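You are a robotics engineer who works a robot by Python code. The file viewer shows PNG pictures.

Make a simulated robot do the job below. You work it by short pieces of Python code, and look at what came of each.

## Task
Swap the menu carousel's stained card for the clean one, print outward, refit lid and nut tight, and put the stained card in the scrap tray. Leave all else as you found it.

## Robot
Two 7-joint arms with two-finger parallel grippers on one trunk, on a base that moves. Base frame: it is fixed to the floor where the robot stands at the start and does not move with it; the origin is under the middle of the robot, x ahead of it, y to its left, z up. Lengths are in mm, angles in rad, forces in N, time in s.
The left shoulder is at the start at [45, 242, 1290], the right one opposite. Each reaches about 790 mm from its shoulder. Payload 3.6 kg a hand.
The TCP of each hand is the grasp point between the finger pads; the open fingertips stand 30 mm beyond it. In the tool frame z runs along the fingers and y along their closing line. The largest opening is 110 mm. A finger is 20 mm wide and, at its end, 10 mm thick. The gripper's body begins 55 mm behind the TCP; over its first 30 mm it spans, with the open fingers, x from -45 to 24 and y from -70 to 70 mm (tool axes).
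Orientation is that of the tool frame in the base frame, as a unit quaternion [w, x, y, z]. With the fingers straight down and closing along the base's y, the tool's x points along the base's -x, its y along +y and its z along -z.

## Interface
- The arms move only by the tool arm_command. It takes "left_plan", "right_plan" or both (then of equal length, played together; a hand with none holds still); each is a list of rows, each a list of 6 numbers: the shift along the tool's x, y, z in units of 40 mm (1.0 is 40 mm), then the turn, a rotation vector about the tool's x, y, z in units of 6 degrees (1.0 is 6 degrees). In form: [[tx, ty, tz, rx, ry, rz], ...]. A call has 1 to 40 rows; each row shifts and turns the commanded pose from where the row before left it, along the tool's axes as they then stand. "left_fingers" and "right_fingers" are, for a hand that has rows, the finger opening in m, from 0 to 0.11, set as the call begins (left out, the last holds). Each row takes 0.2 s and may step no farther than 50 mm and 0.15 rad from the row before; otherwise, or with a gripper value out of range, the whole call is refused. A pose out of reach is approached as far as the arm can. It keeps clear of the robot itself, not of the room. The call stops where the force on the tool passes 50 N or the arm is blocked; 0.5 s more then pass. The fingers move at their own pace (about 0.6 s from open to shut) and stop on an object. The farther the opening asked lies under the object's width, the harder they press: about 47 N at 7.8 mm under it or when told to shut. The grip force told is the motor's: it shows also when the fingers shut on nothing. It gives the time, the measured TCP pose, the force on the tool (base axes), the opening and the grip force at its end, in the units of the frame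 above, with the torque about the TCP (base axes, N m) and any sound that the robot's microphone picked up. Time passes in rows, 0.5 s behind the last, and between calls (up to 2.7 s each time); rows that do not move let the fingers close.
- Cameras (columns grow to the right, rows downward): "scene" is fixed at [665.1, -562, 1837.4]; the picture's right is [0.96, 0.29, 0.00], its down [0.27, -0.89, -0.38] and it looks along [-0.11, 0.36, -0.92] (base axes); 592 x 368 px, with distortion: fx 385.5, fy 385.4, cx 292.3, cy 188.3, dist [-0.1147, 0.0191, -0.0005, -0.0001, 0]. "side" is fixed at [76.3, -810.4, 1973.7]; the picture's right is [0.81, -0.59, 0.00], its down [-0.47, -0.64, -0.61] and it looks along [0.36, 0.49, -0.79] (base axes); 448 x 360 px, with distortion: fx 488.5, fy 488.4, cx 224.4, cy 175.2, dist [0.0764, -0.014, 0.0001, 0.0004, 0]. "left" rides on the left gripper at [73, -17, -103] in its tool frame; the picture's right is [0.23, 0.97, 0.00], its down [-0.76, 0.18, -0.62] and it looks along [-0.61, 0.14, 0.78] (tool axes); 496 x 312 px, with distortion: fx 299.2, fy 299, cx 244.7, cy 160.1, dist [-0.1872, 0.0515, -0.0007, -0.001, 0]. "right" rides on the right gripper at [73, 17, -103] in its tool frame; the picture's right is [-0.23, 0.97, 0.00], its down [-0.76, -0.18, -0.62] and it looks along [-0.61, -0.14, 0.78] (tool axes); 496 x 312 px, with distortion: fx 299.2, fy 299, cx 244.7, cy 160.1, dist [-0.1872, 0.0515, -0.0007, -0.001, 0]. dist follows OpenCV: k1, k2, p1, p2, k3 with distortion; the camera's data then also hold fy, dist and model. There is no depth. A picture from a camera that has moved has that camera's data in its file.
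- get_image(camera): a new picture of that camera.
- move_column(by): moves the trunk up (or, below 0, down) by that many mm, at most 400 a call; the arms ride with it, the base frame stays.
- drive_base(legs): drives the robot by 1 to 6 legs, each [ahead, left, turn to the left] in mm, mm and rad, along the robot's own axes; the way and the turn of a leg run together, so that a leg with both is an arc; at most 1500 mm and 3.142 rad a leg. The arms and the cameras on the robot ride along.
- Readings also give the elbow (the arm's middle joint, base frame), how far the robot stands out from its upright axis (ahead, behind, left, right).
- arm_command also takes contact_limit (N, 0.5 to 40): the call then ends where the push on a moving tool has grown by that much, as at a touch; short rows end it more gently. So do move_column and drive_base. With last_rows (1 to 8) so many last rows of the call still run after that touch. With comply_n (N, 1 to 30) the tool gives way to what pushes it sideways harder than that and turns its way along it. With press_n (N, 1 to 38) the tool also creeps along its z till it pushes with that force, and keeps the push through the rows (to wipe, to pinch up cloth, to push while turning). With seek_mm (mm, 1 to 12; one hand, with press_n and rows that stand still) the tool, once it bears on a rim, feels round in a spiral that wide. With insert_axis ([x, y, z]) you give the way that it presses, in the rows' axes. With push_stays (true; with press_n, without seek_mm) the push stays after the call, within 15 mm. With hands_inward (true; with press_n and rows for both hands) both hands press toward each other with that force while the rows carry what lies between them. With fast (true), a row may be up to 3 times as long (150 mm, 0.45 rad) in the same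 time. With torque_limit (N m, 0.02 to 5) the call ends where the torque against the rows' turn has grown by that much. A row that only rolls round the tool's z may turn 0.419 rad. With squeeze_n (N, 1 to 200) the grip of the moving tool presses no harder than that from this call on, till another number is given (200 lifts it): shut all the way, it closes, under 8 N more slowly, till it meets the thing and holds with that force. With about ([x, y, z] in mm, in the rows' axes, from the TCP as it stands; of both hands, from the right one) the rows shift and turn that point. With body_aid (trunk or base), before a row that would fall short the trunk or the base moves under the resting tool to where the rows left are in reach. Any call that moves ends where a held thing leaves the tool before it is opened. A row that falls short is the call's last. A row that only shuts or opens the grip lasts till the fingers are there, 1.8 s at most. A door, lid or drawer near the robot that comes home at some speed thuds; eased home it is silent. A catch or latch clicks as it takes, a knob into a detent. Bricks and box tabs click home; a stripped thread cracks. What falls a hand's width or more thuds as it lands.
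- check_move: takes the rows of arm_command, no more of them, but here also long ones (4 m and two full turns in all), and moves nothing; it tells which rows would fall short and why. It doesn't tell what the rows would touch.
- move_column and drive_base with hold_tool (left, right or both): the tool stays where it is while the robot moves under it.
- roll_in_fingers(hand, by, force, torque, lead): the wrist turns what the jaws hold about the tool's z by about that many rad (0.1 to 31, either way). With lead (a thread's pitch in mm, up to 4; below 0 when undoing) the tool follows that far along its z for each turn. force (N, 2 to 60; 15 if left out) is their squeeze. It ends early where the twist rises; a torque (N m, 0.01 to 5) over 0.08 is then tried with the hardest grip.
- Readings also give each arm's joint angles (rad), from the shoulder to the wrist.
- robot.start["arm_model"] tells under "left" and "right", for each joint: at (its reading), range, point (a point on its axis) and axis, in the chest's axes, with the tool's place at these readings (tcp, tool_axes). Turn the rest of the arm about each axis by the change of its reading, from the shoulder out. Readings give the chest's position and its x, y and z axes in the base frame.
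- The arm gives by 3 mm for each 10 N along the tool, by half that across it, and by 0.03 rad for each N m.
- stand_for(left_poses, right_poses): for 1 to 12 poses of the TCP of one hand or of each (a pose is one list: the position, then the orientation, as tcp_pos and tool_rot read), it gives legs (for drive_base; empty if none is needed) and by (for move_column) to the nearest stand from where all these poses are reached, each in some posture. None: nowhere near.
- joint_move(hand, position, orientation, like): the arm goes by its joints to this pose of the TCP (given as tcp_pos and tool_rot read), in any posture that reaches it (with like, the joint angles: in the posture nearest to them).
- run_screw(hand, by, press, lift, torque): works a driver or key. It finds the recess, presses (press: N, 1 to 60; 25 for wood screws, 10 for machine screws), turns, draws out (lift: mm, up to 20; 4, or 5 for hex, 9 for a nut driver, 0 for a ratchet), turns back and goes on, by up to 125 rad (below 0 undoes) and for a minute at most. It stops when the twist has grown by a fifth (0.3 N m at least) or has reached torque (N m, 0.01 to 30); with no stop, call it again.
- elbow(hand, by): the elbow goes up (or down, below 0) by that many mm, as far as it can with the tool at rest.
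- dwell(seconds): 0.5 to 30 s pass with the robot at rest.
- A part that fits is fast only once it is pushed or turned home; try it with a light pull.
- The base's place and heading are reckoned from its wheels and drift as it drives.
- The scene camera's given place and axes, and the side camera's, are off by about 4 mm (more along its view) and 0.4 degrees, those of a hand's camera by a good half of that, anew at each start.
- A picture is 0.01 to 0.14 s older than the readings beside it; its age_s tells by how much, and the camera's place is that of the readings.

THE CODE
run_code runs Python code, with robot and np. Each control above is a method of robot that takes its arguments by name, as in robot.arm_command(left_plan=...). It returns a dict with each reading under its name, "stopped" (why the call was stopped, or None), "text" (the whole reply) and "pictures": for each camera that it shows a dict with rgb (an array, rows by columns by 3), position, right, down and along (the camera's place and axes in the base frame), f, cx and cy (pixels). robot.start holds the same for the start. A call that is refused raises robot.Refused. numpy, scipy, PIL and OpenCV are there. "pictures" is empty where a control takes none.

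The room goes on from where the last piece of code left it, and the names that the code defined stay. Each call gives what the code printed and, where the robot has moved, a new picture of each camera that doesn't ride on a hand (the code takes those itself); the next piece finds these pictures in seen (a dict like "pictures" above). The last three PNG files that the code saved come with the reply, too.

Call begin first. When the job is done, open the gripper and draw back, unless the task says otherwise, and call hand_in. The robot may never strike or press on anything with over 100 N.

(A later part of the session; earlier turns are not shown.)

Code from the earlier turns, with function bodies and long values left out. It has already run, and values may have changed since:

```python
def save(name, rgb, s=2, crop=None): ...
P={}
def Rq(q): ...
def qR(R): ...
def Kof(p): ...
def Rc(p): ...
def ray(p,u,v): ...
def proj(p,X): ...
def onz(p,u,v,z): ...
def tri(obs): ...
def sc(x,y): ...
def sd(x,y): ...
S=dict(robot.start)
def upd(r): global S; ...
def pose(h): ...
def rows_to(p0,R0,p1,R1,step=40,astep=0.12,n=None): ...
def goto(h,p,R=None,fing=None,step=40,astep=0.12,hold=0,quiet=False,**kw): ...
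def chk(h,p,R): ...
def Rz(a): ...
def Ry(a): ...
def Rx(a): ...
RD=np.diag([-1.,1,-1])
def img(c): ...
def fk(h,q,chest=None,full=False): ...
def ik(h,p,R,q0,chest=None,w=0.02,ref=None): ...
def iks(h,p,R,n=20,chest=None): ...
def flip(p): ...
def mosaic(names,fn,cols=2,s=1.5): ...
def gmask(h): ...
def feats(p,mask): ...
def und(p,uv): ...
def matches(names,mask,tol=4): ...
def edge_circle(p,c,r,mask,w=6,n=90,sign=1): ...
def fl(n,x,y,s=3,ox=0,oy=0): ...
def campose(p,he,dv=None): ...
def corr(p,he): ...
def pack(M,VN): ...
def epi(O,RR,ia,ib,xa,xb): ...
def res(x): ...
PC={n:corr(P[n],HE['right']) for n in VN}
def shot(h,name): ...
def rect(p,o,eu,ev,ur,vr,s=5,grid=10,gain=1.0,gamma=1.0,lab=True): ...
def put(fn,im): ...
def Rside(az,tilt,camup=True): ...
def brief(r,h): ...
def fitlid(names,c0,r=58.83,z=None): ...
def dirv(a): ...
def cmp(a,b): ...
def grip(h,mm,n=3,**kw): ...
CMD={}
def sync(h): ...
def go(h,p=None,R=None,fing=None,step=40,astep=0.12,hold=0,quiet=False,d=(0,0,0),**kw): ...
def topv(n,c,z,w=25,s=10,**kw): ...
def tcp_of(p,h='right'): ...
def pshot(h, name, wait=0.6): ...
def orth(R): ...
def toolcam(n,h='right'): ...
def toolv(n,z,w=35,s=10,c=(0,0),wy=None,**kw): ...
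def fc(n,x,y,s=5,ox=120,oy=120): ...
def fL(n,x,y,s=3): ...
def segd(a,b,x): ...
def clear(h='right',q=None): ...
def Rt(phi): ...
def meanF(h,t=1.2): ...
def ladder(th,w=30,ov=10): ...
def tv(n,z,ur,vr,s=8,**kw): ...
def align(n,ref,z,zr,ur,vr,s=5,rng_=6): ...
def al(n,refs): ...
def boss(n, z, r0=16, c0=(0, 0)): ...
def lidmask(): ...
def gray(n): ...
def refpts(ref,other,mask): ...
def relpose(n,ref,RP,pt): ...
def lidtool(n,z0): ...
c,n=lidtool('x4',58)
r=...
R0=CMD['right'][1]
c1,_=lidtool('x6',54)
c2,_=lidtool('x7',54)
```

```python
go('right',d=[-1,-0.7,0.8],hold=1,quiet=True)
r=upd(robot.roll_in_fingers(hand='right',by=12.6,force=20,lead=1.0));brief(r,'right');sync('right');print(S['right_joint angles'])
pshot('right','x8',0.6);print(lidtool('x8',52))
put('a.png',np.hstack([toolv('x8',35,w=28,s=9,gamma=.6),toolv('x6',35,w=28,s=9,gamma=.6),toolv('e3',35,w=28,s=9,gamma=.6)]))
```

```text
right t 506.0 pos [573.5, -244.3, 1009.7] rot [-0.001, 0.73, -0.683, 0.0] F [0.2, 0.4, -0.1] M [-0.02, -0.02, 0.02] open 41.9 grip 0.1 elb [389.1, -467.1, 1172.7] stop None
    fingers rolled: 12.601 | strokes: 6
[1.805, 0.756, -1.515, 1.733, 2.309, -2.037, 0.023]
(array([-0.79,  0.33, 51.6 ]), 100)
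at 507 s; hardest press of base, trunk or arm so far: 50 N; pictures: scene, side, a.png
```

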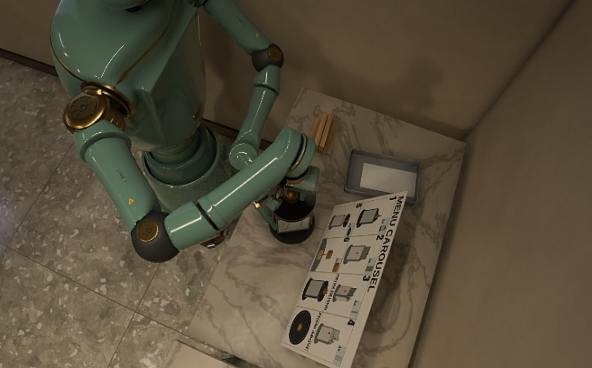

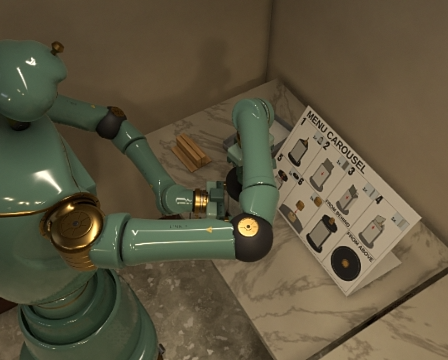

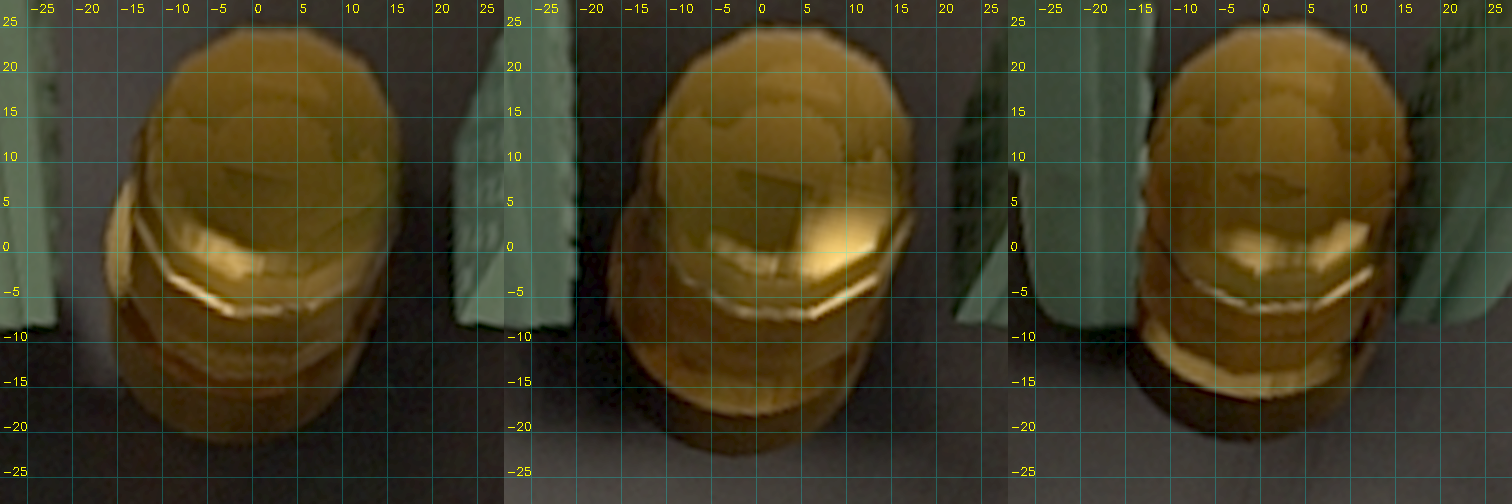

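```python
r=upd(robot.roll_in_fingers(hand='right',by=19,force=20,lead=1.0));brief(r,'right');sync('right');print(S['right_joint angles'])
pshot('right','x9',0.6);print(lidtool('x9',50));shot('left','l12')
put('a.png',np.hstack([toolv('x9',35,w=28,s=9,gamma=.6),toolv('x8',35,w=28,s=9,gamma=.6),toolv('e3',35,w=28,s=9,gamma=.6)]))
```

```text
right t 565.8 pos [573.8, -243.9, 1010.1] rot [0.002, 0.982, -0.189, -0.004] F [1.0, 0.4, 1.3] M [-0.01, 0.02, 0.01] open 41.2 grip 0.0 elb [390.0, -459.3, 1144.7] stop it turns too hard, or the strokes slip, at about 0.48 N m
    fingers rolled: 11.414 | strokes: 8 | stopped: it turns too hard, or the strokes slip, at about 0.48 N m
[1.665, 0.733, -1.323, 1.721, 2.34, -2.227, -0.99]
(array([ 0.59, -0.82, 52.01]), 112)
at 566 s; hardest press of base, trunk or arm so far: 50 N; pictures: scene, side, a.png
```

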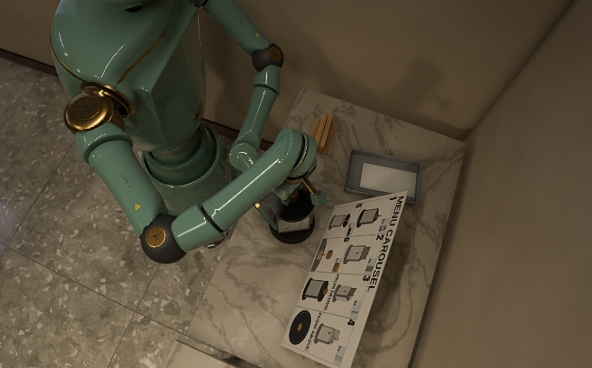

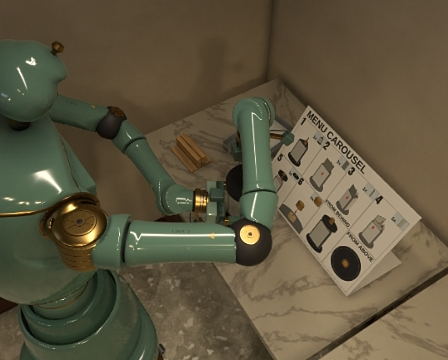

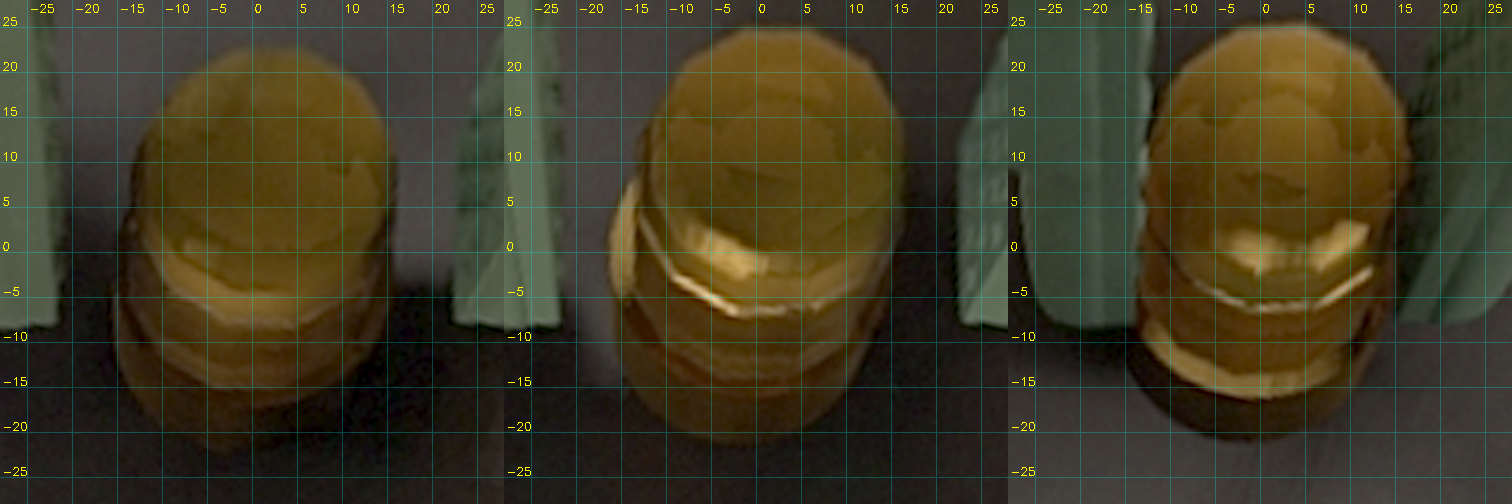

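```python
go('right',d=[0,0,50],step=10,contact_limit=3,quiet=True)
go('right',[560,-260,1075],Rz(45)@RD,fing=110,quiet=True)
Rv=Rz(45)@Ry(-66)@RD
pv=np.array([574,-244,1004])-80*dirv(45)
chk('right',pv+[0,0,50],Rv)
r=go('right',pv+[0,0,50],Rv,step=20,astep=.1);print(clear(),S['right_joint angles'])
if not r['stopped']: r=go('right',pv,step=10,contact_limit=3)
upd(robot.dwell(seconds=.8));shot('right','s5')
put('a.png',np.vstack([rect(PC['s5'],[573.8,-244.2,0],-dirv(135),[0,0,1],(-70,70),(935,1005),9,gamma=.7),rect(PC['s1'],[575.4,-242.5,0],[0,-1,0],[0,0,1],(-70,70),(935,1005),9,gamma=.7)]))
```

```text
every row is in reach
right t 575.5 pos [517.1, -300.8, 1053.8] rot [0.505, -0.325, 0.773, 0.205] F [-0.2, 0.2, -0.5] M [-0.01, 0.0, -0.02] open 109.9 grip 0.1 elb [155.3, -588.1, 1154.1] stop None
    right joints allow a turn about the tool's z of: [3.142, -2.793]
    err [-0.33 -0.23 -0.2 ] [-0.43 -0.49  0.19]
{'stud': 164, 'c1': 201, 'c2': 210, 'c3': 218, 'c4': 152, 'clean1': 396, 'clean2': 471, 'sheetTL': 379, 'sheetM': 360} [1.71, 1.618, -1.634, 2.314, 1.841, -0.412, -0.161]
right t 578.0 pos [517.9, -300.3, 1004.2] rot [0.504, -0.325, 0.773, 0.206] F [-0.6, -0.8, -0.4] M [0.01, 0.01, 0.01] open 109.9 grip 0.1 elb [165.1, -584.5, 1148.3] stop None
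    right joints allow a turn about the tool's z of: [3.316, -2.618]
    err [0.47 0.27 0.2 ] [-0.38 -0.36  0.27]
at 579 s; hardest press of base, trunk or arm so far: 50 N; pictures: scene, side, a.png
```

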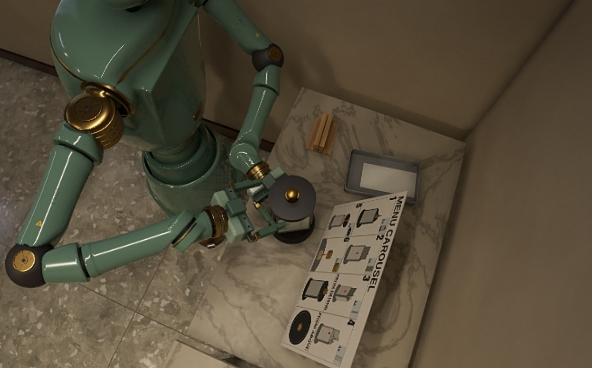

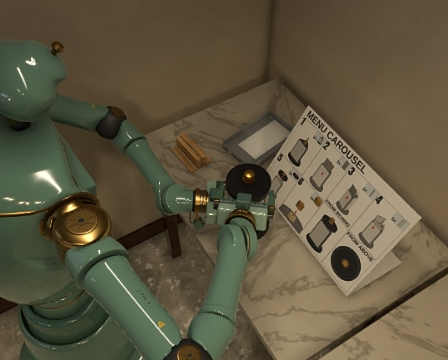

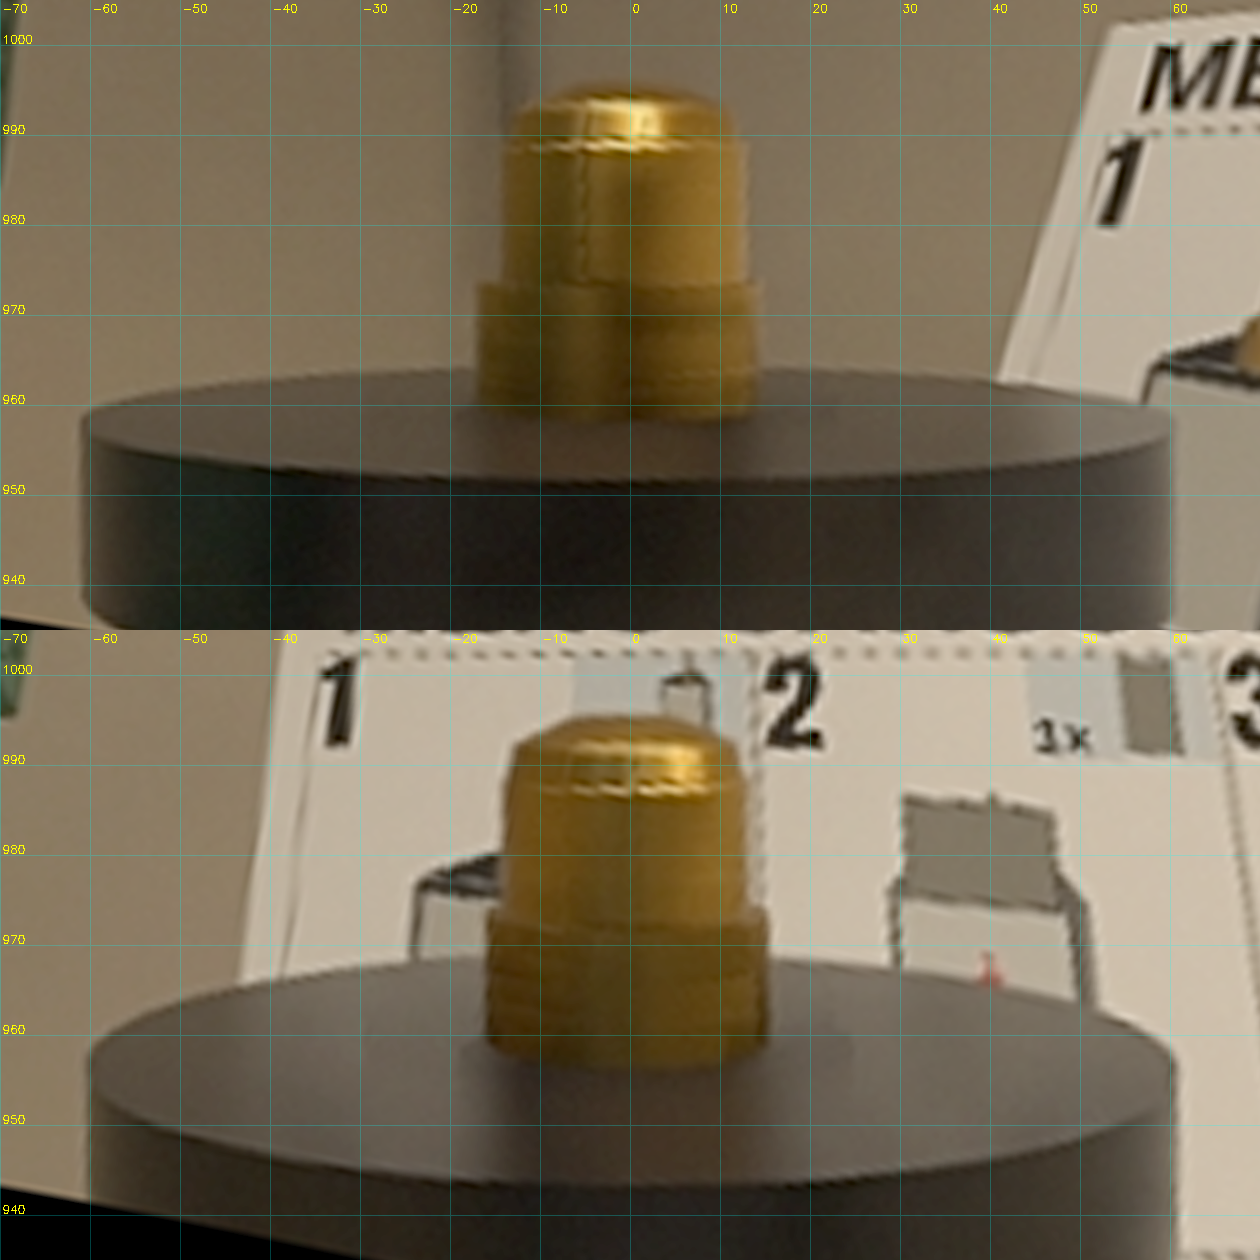

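```python
go('right',pv+[0,0,60],step=15,quiet=True)
go('right',[565,-252,1075],Rz(50)@RD,step=20,astep=.1,quiet=True)
go('right',[573.8,-244.2,1030],Rz(68)@RD,fing=45,step=15,quiet=True)
go('right',[573.8,-244.2,1008.5],step=5,contact_limit=3);pshot('right','y0',0.8);print(lidtool('y0',50))
put('a.png',toolv('y0',18,w=22,s=18,gamma=.6))
```

```text
right t 585.7 pos [573.6, -244.6, 1007.7] rot [-0.001, -0.56, 0.828, -0.003] F [-0.2, 0.5, -1.0] M [0.0, 0.01, 0.0] open 45.3 grip 0.0 elb [385.5, -462.7, 1198.3] stop None
    right joints allow a turn about the tool's z of: [3.142, -4.014]
    err [-0.2 -0.4 -0.8] [-0.35 -0.1   0.14]
(array([-1.17,  1.56, 50.74]), 92)
at 587 s; hardest press of base, trunk or arm so far: 50 N; pictures: scene, side, a.png
```

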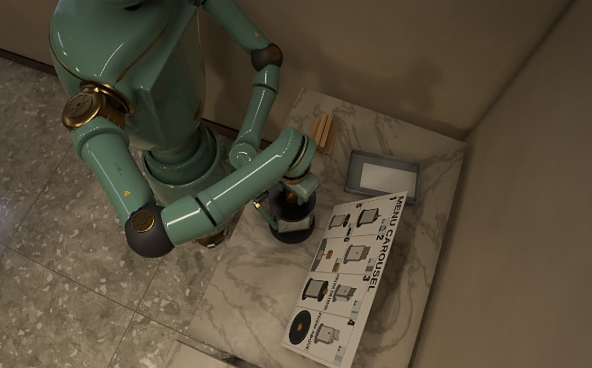

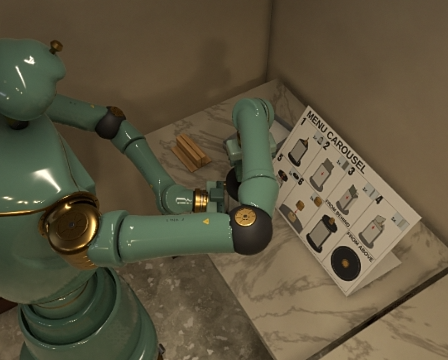

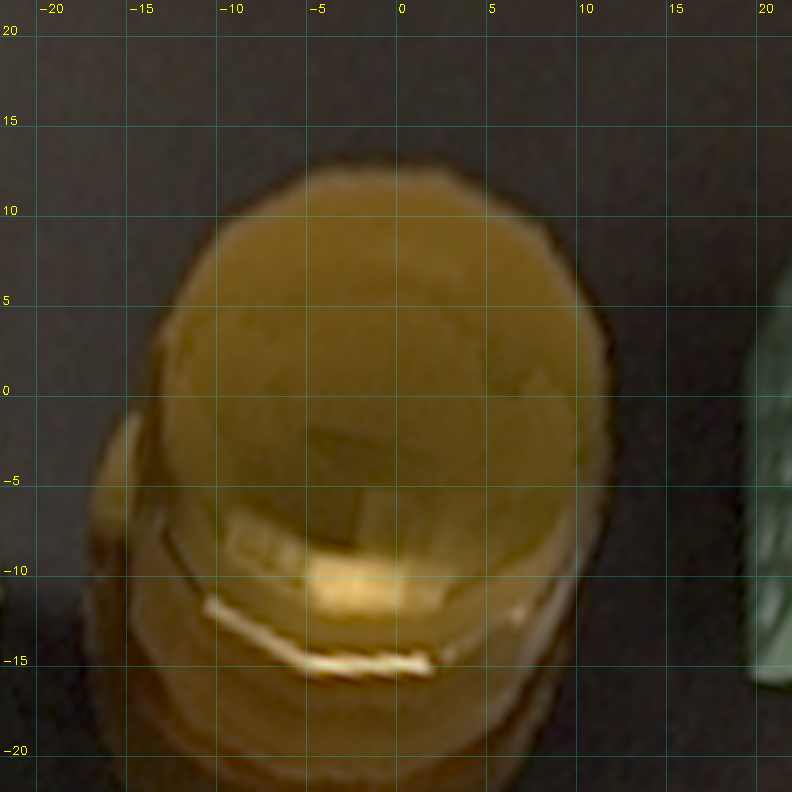

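```python
R0=CMD['right'][1]
go('right',d=R0@[-0.5,1.1,0.8],hold=2,quiet=True)
grip('right',10,n=8,squeeze_n=35)
for i in range(7):
    r=go('right',R=Rz(-1.0)@CMD['right'][1],hold=3,quiet=True);print(i,S['right_moment'],S['right_ft_force'],S['right_opening'],S['left_moment'],[l for l in r['text'].split('\n') if 'sound' in l or 'heard' in l])
    if abs(S['right_moment'][2])>0.3: break
pshot('right','y1',0)
```

```text
right t 589.6 pos [572.3, -243.6, 1007.1] rot [-0.001, -0.56, 0.828, -0.003] F [3.0, -0.6, 1.3] M [-0.03, -0.05, 0.0] open 26.3 grip 28.4 elb [385.5, -462.7, 1198.3] stop None
    right joints allow a turn about the tool's z of: [3.142, -4.014]
0 [0.01, -0.01, 0.17] [2.8, -0.5, 0.2] 26.3 [-0.07, -0.07, -0.05] []
1 [-0.06, 0.0, 0.18] [-0.1, -2.7, 1.7] 26.3 [0.04, 0.08, 0.04] []
2 [-0.02, -0.05, 0.23] [2.7, -1.2, -0.4] 26.3 [0.14, 0.07, 0.04] []
3 [-0.03, 0.0, 0.28] [3.5, -1.6, -0.6] 26.3 [0.03, 0.04, -0.04] []
4 [-0.02, 0.04, 0.31] [3.3, -2.3, -0.2] 26.3 [0.02, -0.03, 0.1] []
at 594 s; hardest press of base, trunk or arm so far: 50 N; pictures: scene, side
```

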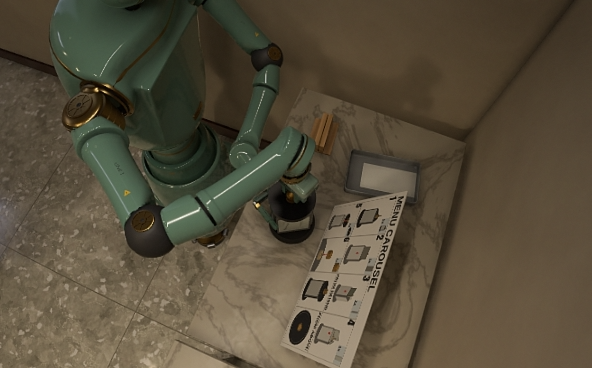

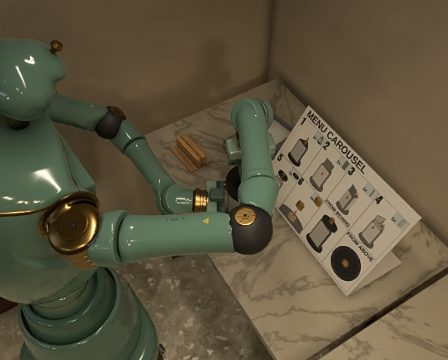

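```python
put('a.png',np.hstack([toolv('y0',18,w=22,s=16,gamma=.6),toolv('y1',17,w=22,s=16,gamma=.6)]))
shot('left','l13');mosaic(['l13','l12'],'b.png');print(S['right_tool_rot'],S['right_moment'])
```

```text
[0.001, -0.527, 0.85, -0.005] [-0.02, 0.04, 0.31]
at 594 s; hardest press of base, trunk or arm so far: 50 N; pictures: a.png, b.png
```

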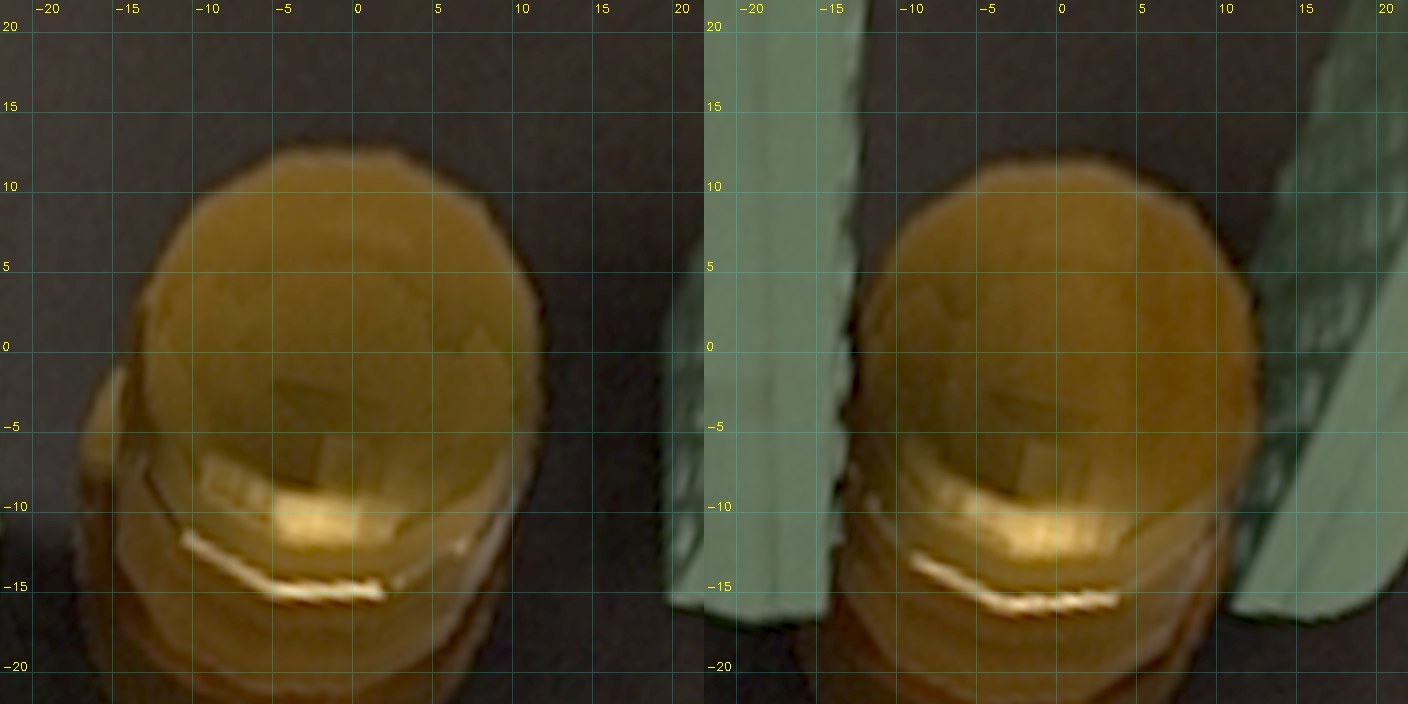

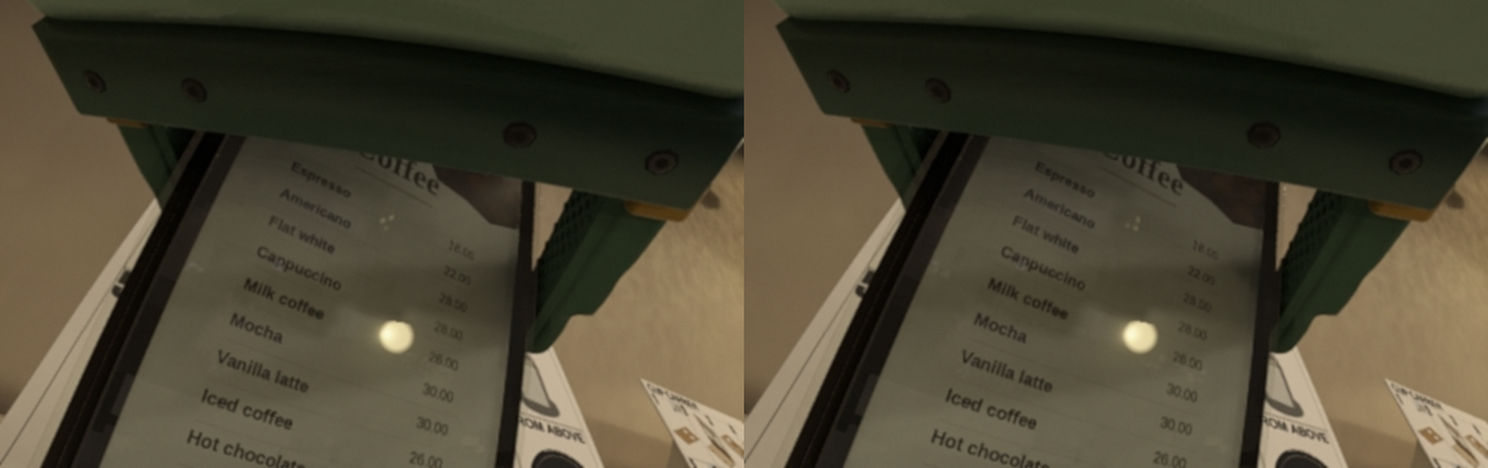

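```python
grip('right',50,n=4)
go('right',d=[0,0,60],step=10,contact_limit=3,quiet=True)
go('right',[556,-243,1080],RD,fing=110,quiet=True);pshot('right','z0')
grip('left',110,n=5);sync('left')
pshot('right','z1');print(fitlid(['z0'],[574,-244,958.2],z=958.2)[0],fitlid(['z1'],[574,-244,958.2],z=958.2)[0])
r=go('left',d=45*dirv(145.5),step=5,contact_limit=3)
if not r['stopped']: r=go('left',d=45*dirv(145.5)+[0,0,5],step=10,contact_limit=4)
pshot('right','z2');print(fitlid(['z2'],[574,-244,958.2],z=958.2)[0]);shot('left','l14');mosaic(['z2','l14'],'a.png')
```

```text
right t 595.3 pos [571.8, -241.7, 1008.5] rot [0.001, -0.523, 0.852, -0.005] F [0.1, 0.0, 0.3] M [0.01, -0.06, 0.01] open 49.7 grip 0.0 elb [387.5, -461.1, 1202.6] stop None
    right joints allow a turn about the tool's z of: [2.967, -4.014]
left t 602.5 pos [556.5, -246.6, 872.6] rot [0.627, 0.225, 0.72, -0.196] F [1.1, -0.2, -0.3] M [0.01, 0.01, -0.01] open 110.2 grip 0.1 elb [379.0, 140.4, 971.5] stop None
    left joints allow a turn about the tool's z of: [5.76, -1.571]
[ 573.02 -241.88  958.2 ] [ 573.04 -241.86  958.2 ]
left t 605.3 pos [519.1, -220.6, 871.5] rot [0.627, 0.225, 0.72, -0.196] F [-0.2, 0.4, 0.5] M [0.03, 0.0, -0.02] open 110.2 grip 0.1 elb [375.2, 173.5, 947.0] stop None
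    left joints allow a turn about the tool's z of: [5.76, -1.745]
    err [-0.31  0.51 -1.1 ] [0. 0. 0.]
left t 607.5 pos [482.0, -194.0, 876.5] rot [0.627, 0.225, 0.72, -0.196] F [0.0, 0.9, -0.2] M [-0.01, -0.02, 0.01] open 110.2 grip 0.0 elb [364.2, 199.1, 935.9] stop None
    left joints allow a turn about the tool's z of: [5.934, -1.92]
    err [-0.33  1.62 -1.1 ] [0. 0. 0.]
[ 573.04 -241.87  958.2 ]
at 608 s; hardest press of base, trunk or arm so far: 50 N; pictures: scene, side, a.png
```

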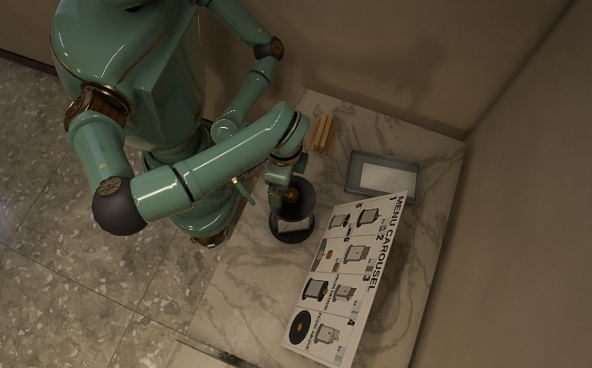

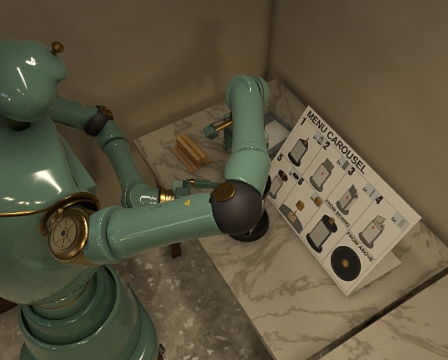

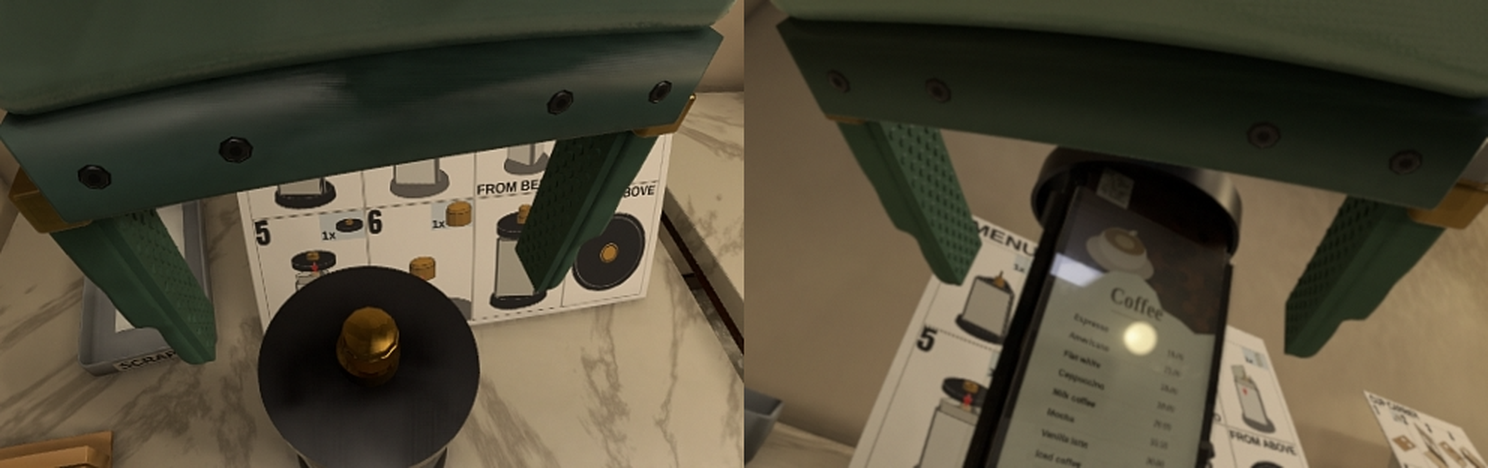

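```python
r=go('right',[450,-400,1130],Rz(30)@RD,step=25)
r=go('left',[470,-170,940],Rside(-34.5,35,False),step=15,astep=.08)
if not r['stopped'] and S['left_elbow'][1]<215:
    shot('left','l15')
    r=go('left',[465,-150,1030],Rside(-25,60,False),step=15,astep=.08,hold=2)
shot('left','l16');shot('right','z3');mosaic(['l15','l16','z3','l5'],'a.png');print(S['stands out'])
p=img('scene');save('b.png',np.hstack([P['scene']['rgb'][70:368,240:480],p['rgb'][70:368,240:480]]),3)
```

```text
right t 610.2 pos [450.1, -399.3, 1127.9] rot [0.001, -0.261, 0.965, -0.002] F [-0.3, 0.0, 0.6] M [0.03, -0.03, 0.0] open 110.0 grip 0.1 elb [228.4, -562.1, 1236.0] stop None
    right joints allow a turn about the tool's z of: [2.094, -4.189]
    err [ 0.1  0.7 -2.1] [-0.19 -0.17  0.27]
left t 611.8 pos [469.9, -168.8, 939.4] rot [0.441, 0.264, 0.847, -0.137] F [-0.5, 0.7, -0.2] M [0.01, -0.02, 0.01] open 110.2 grip 0.0 elb [380.5, 190.5, 953.9] stop None
    left joints allow a turn about the tool's z of: [5.76, -1.396]
    err [-0.1  1.2 -0.6] [ 0.04 -0.02 -0.1 ]
left t 613.7 pos [465.4, -150.5, 1028.2] rot [0.257, 0.208, 0.942, -0.055] F [0.3, 0.6, -0.2] M [0.01, -0.04, 0.02] open 110.2 grip 0.0 elb [421.0, 131.4, 1040.9] stop None
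    left joints allow a turn about the tool's z of: [5.236, -0.873]
    err [ 0.4 -0.5 -1.8] [-0.03 -0.51  0.15]
[454.0, 318.0, 303.0, 603.0]
at 614 s; hardest press of base, trunk or arm so far: 50 N; pictures: scene, side, a.png, b.png
```

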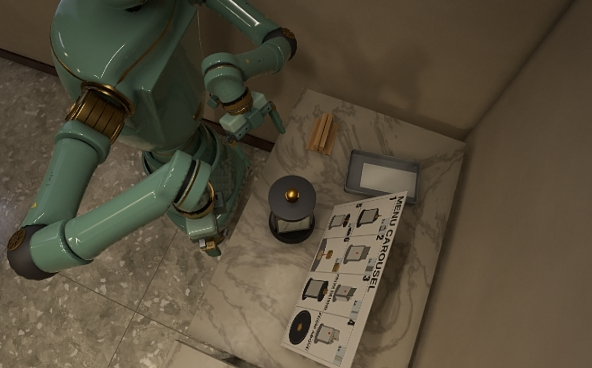

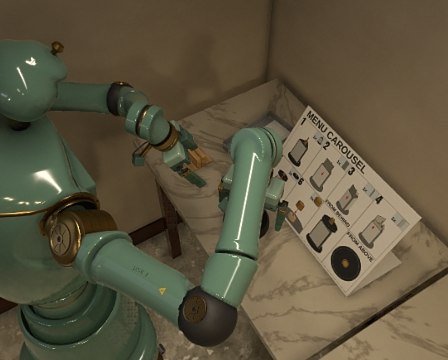

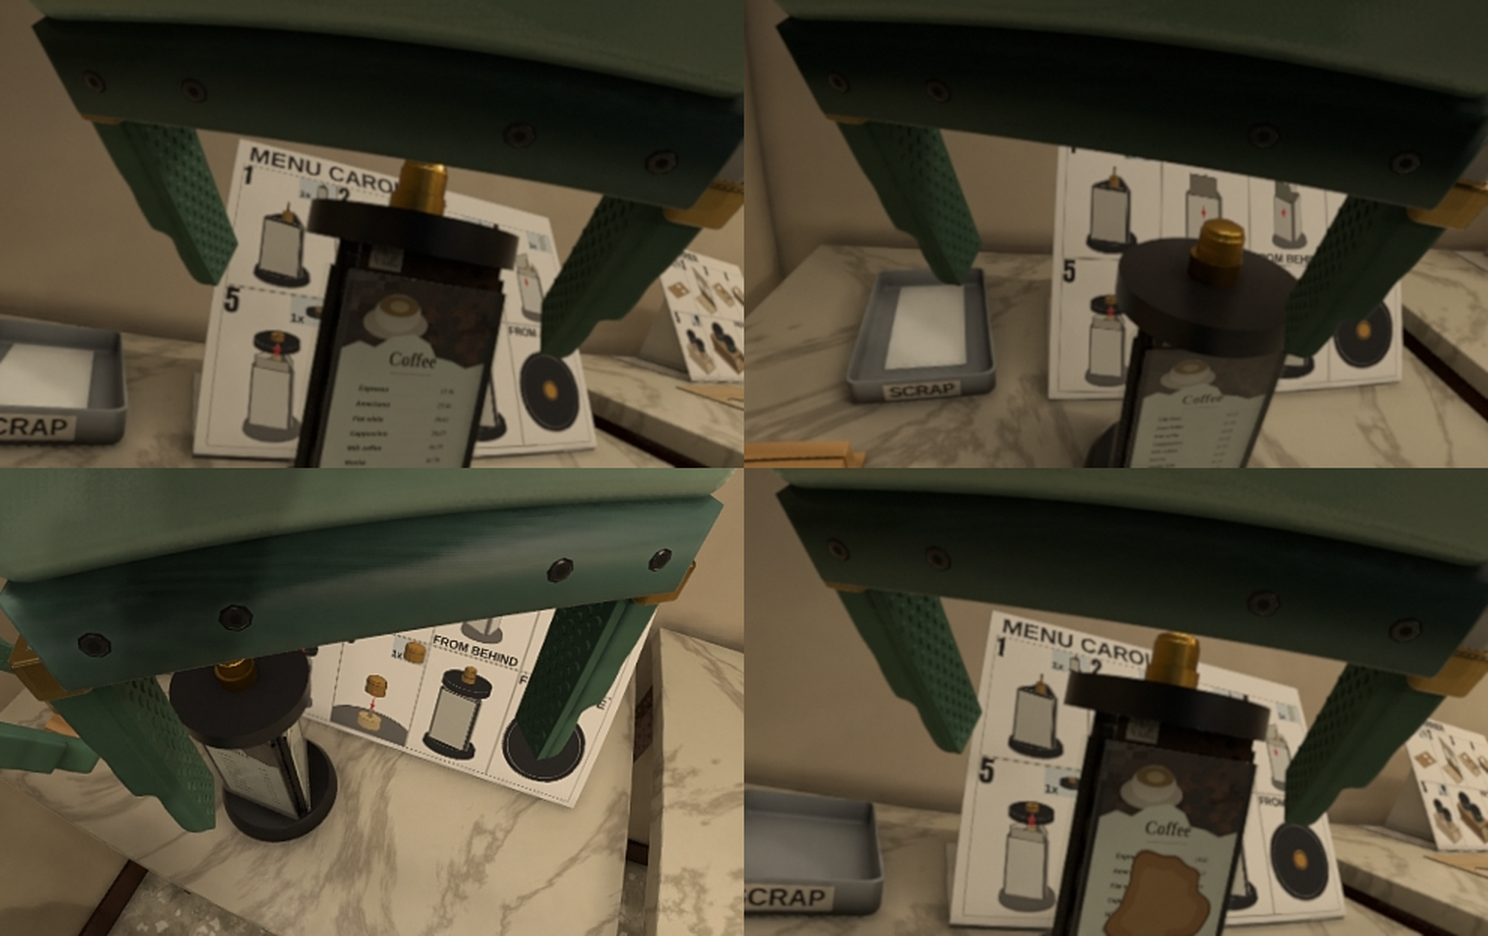

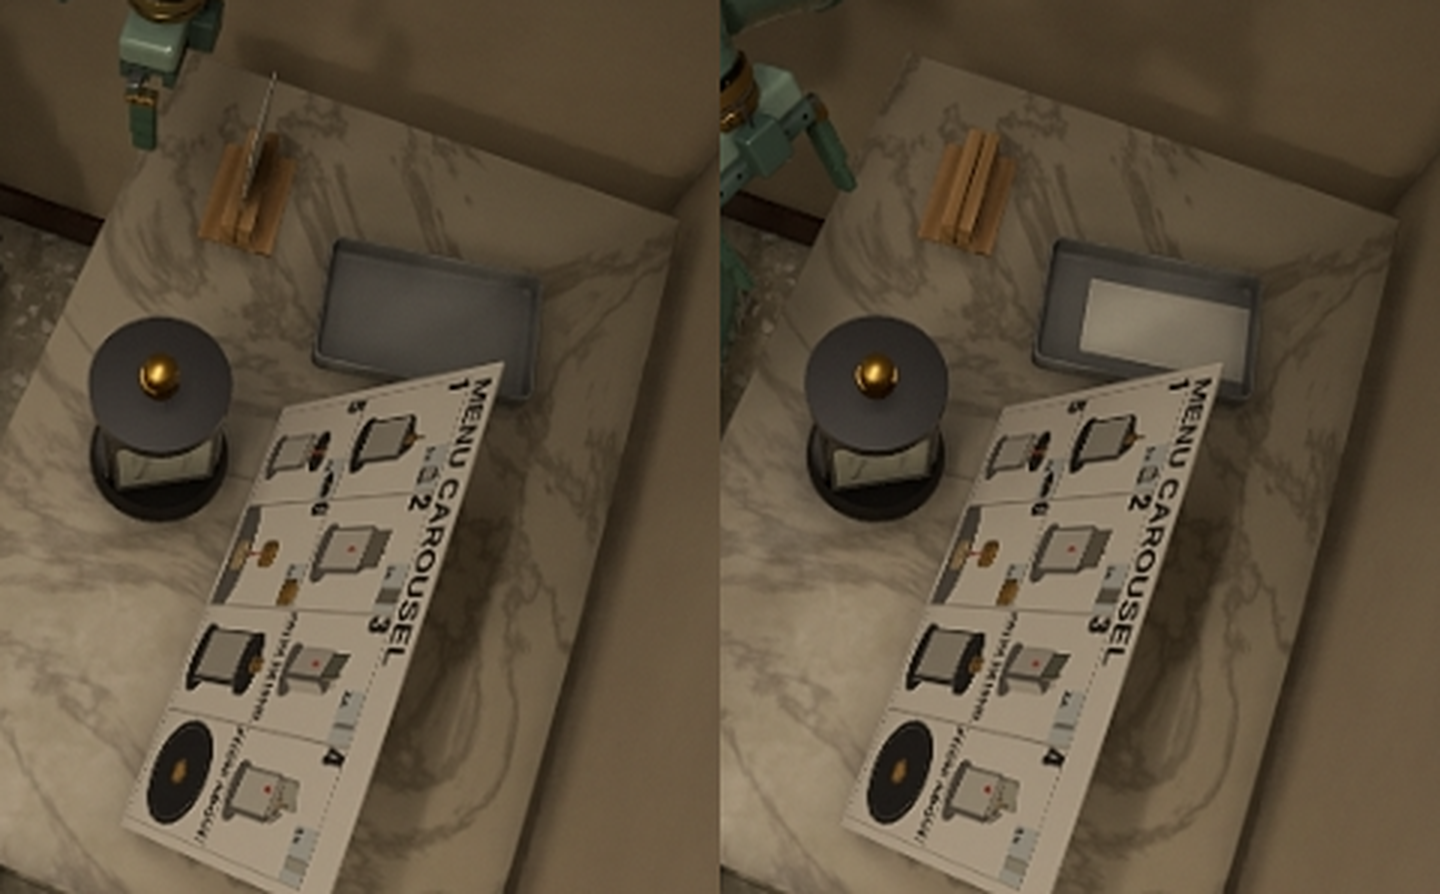

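Request:
hand_in()

```text
Handed in.
```

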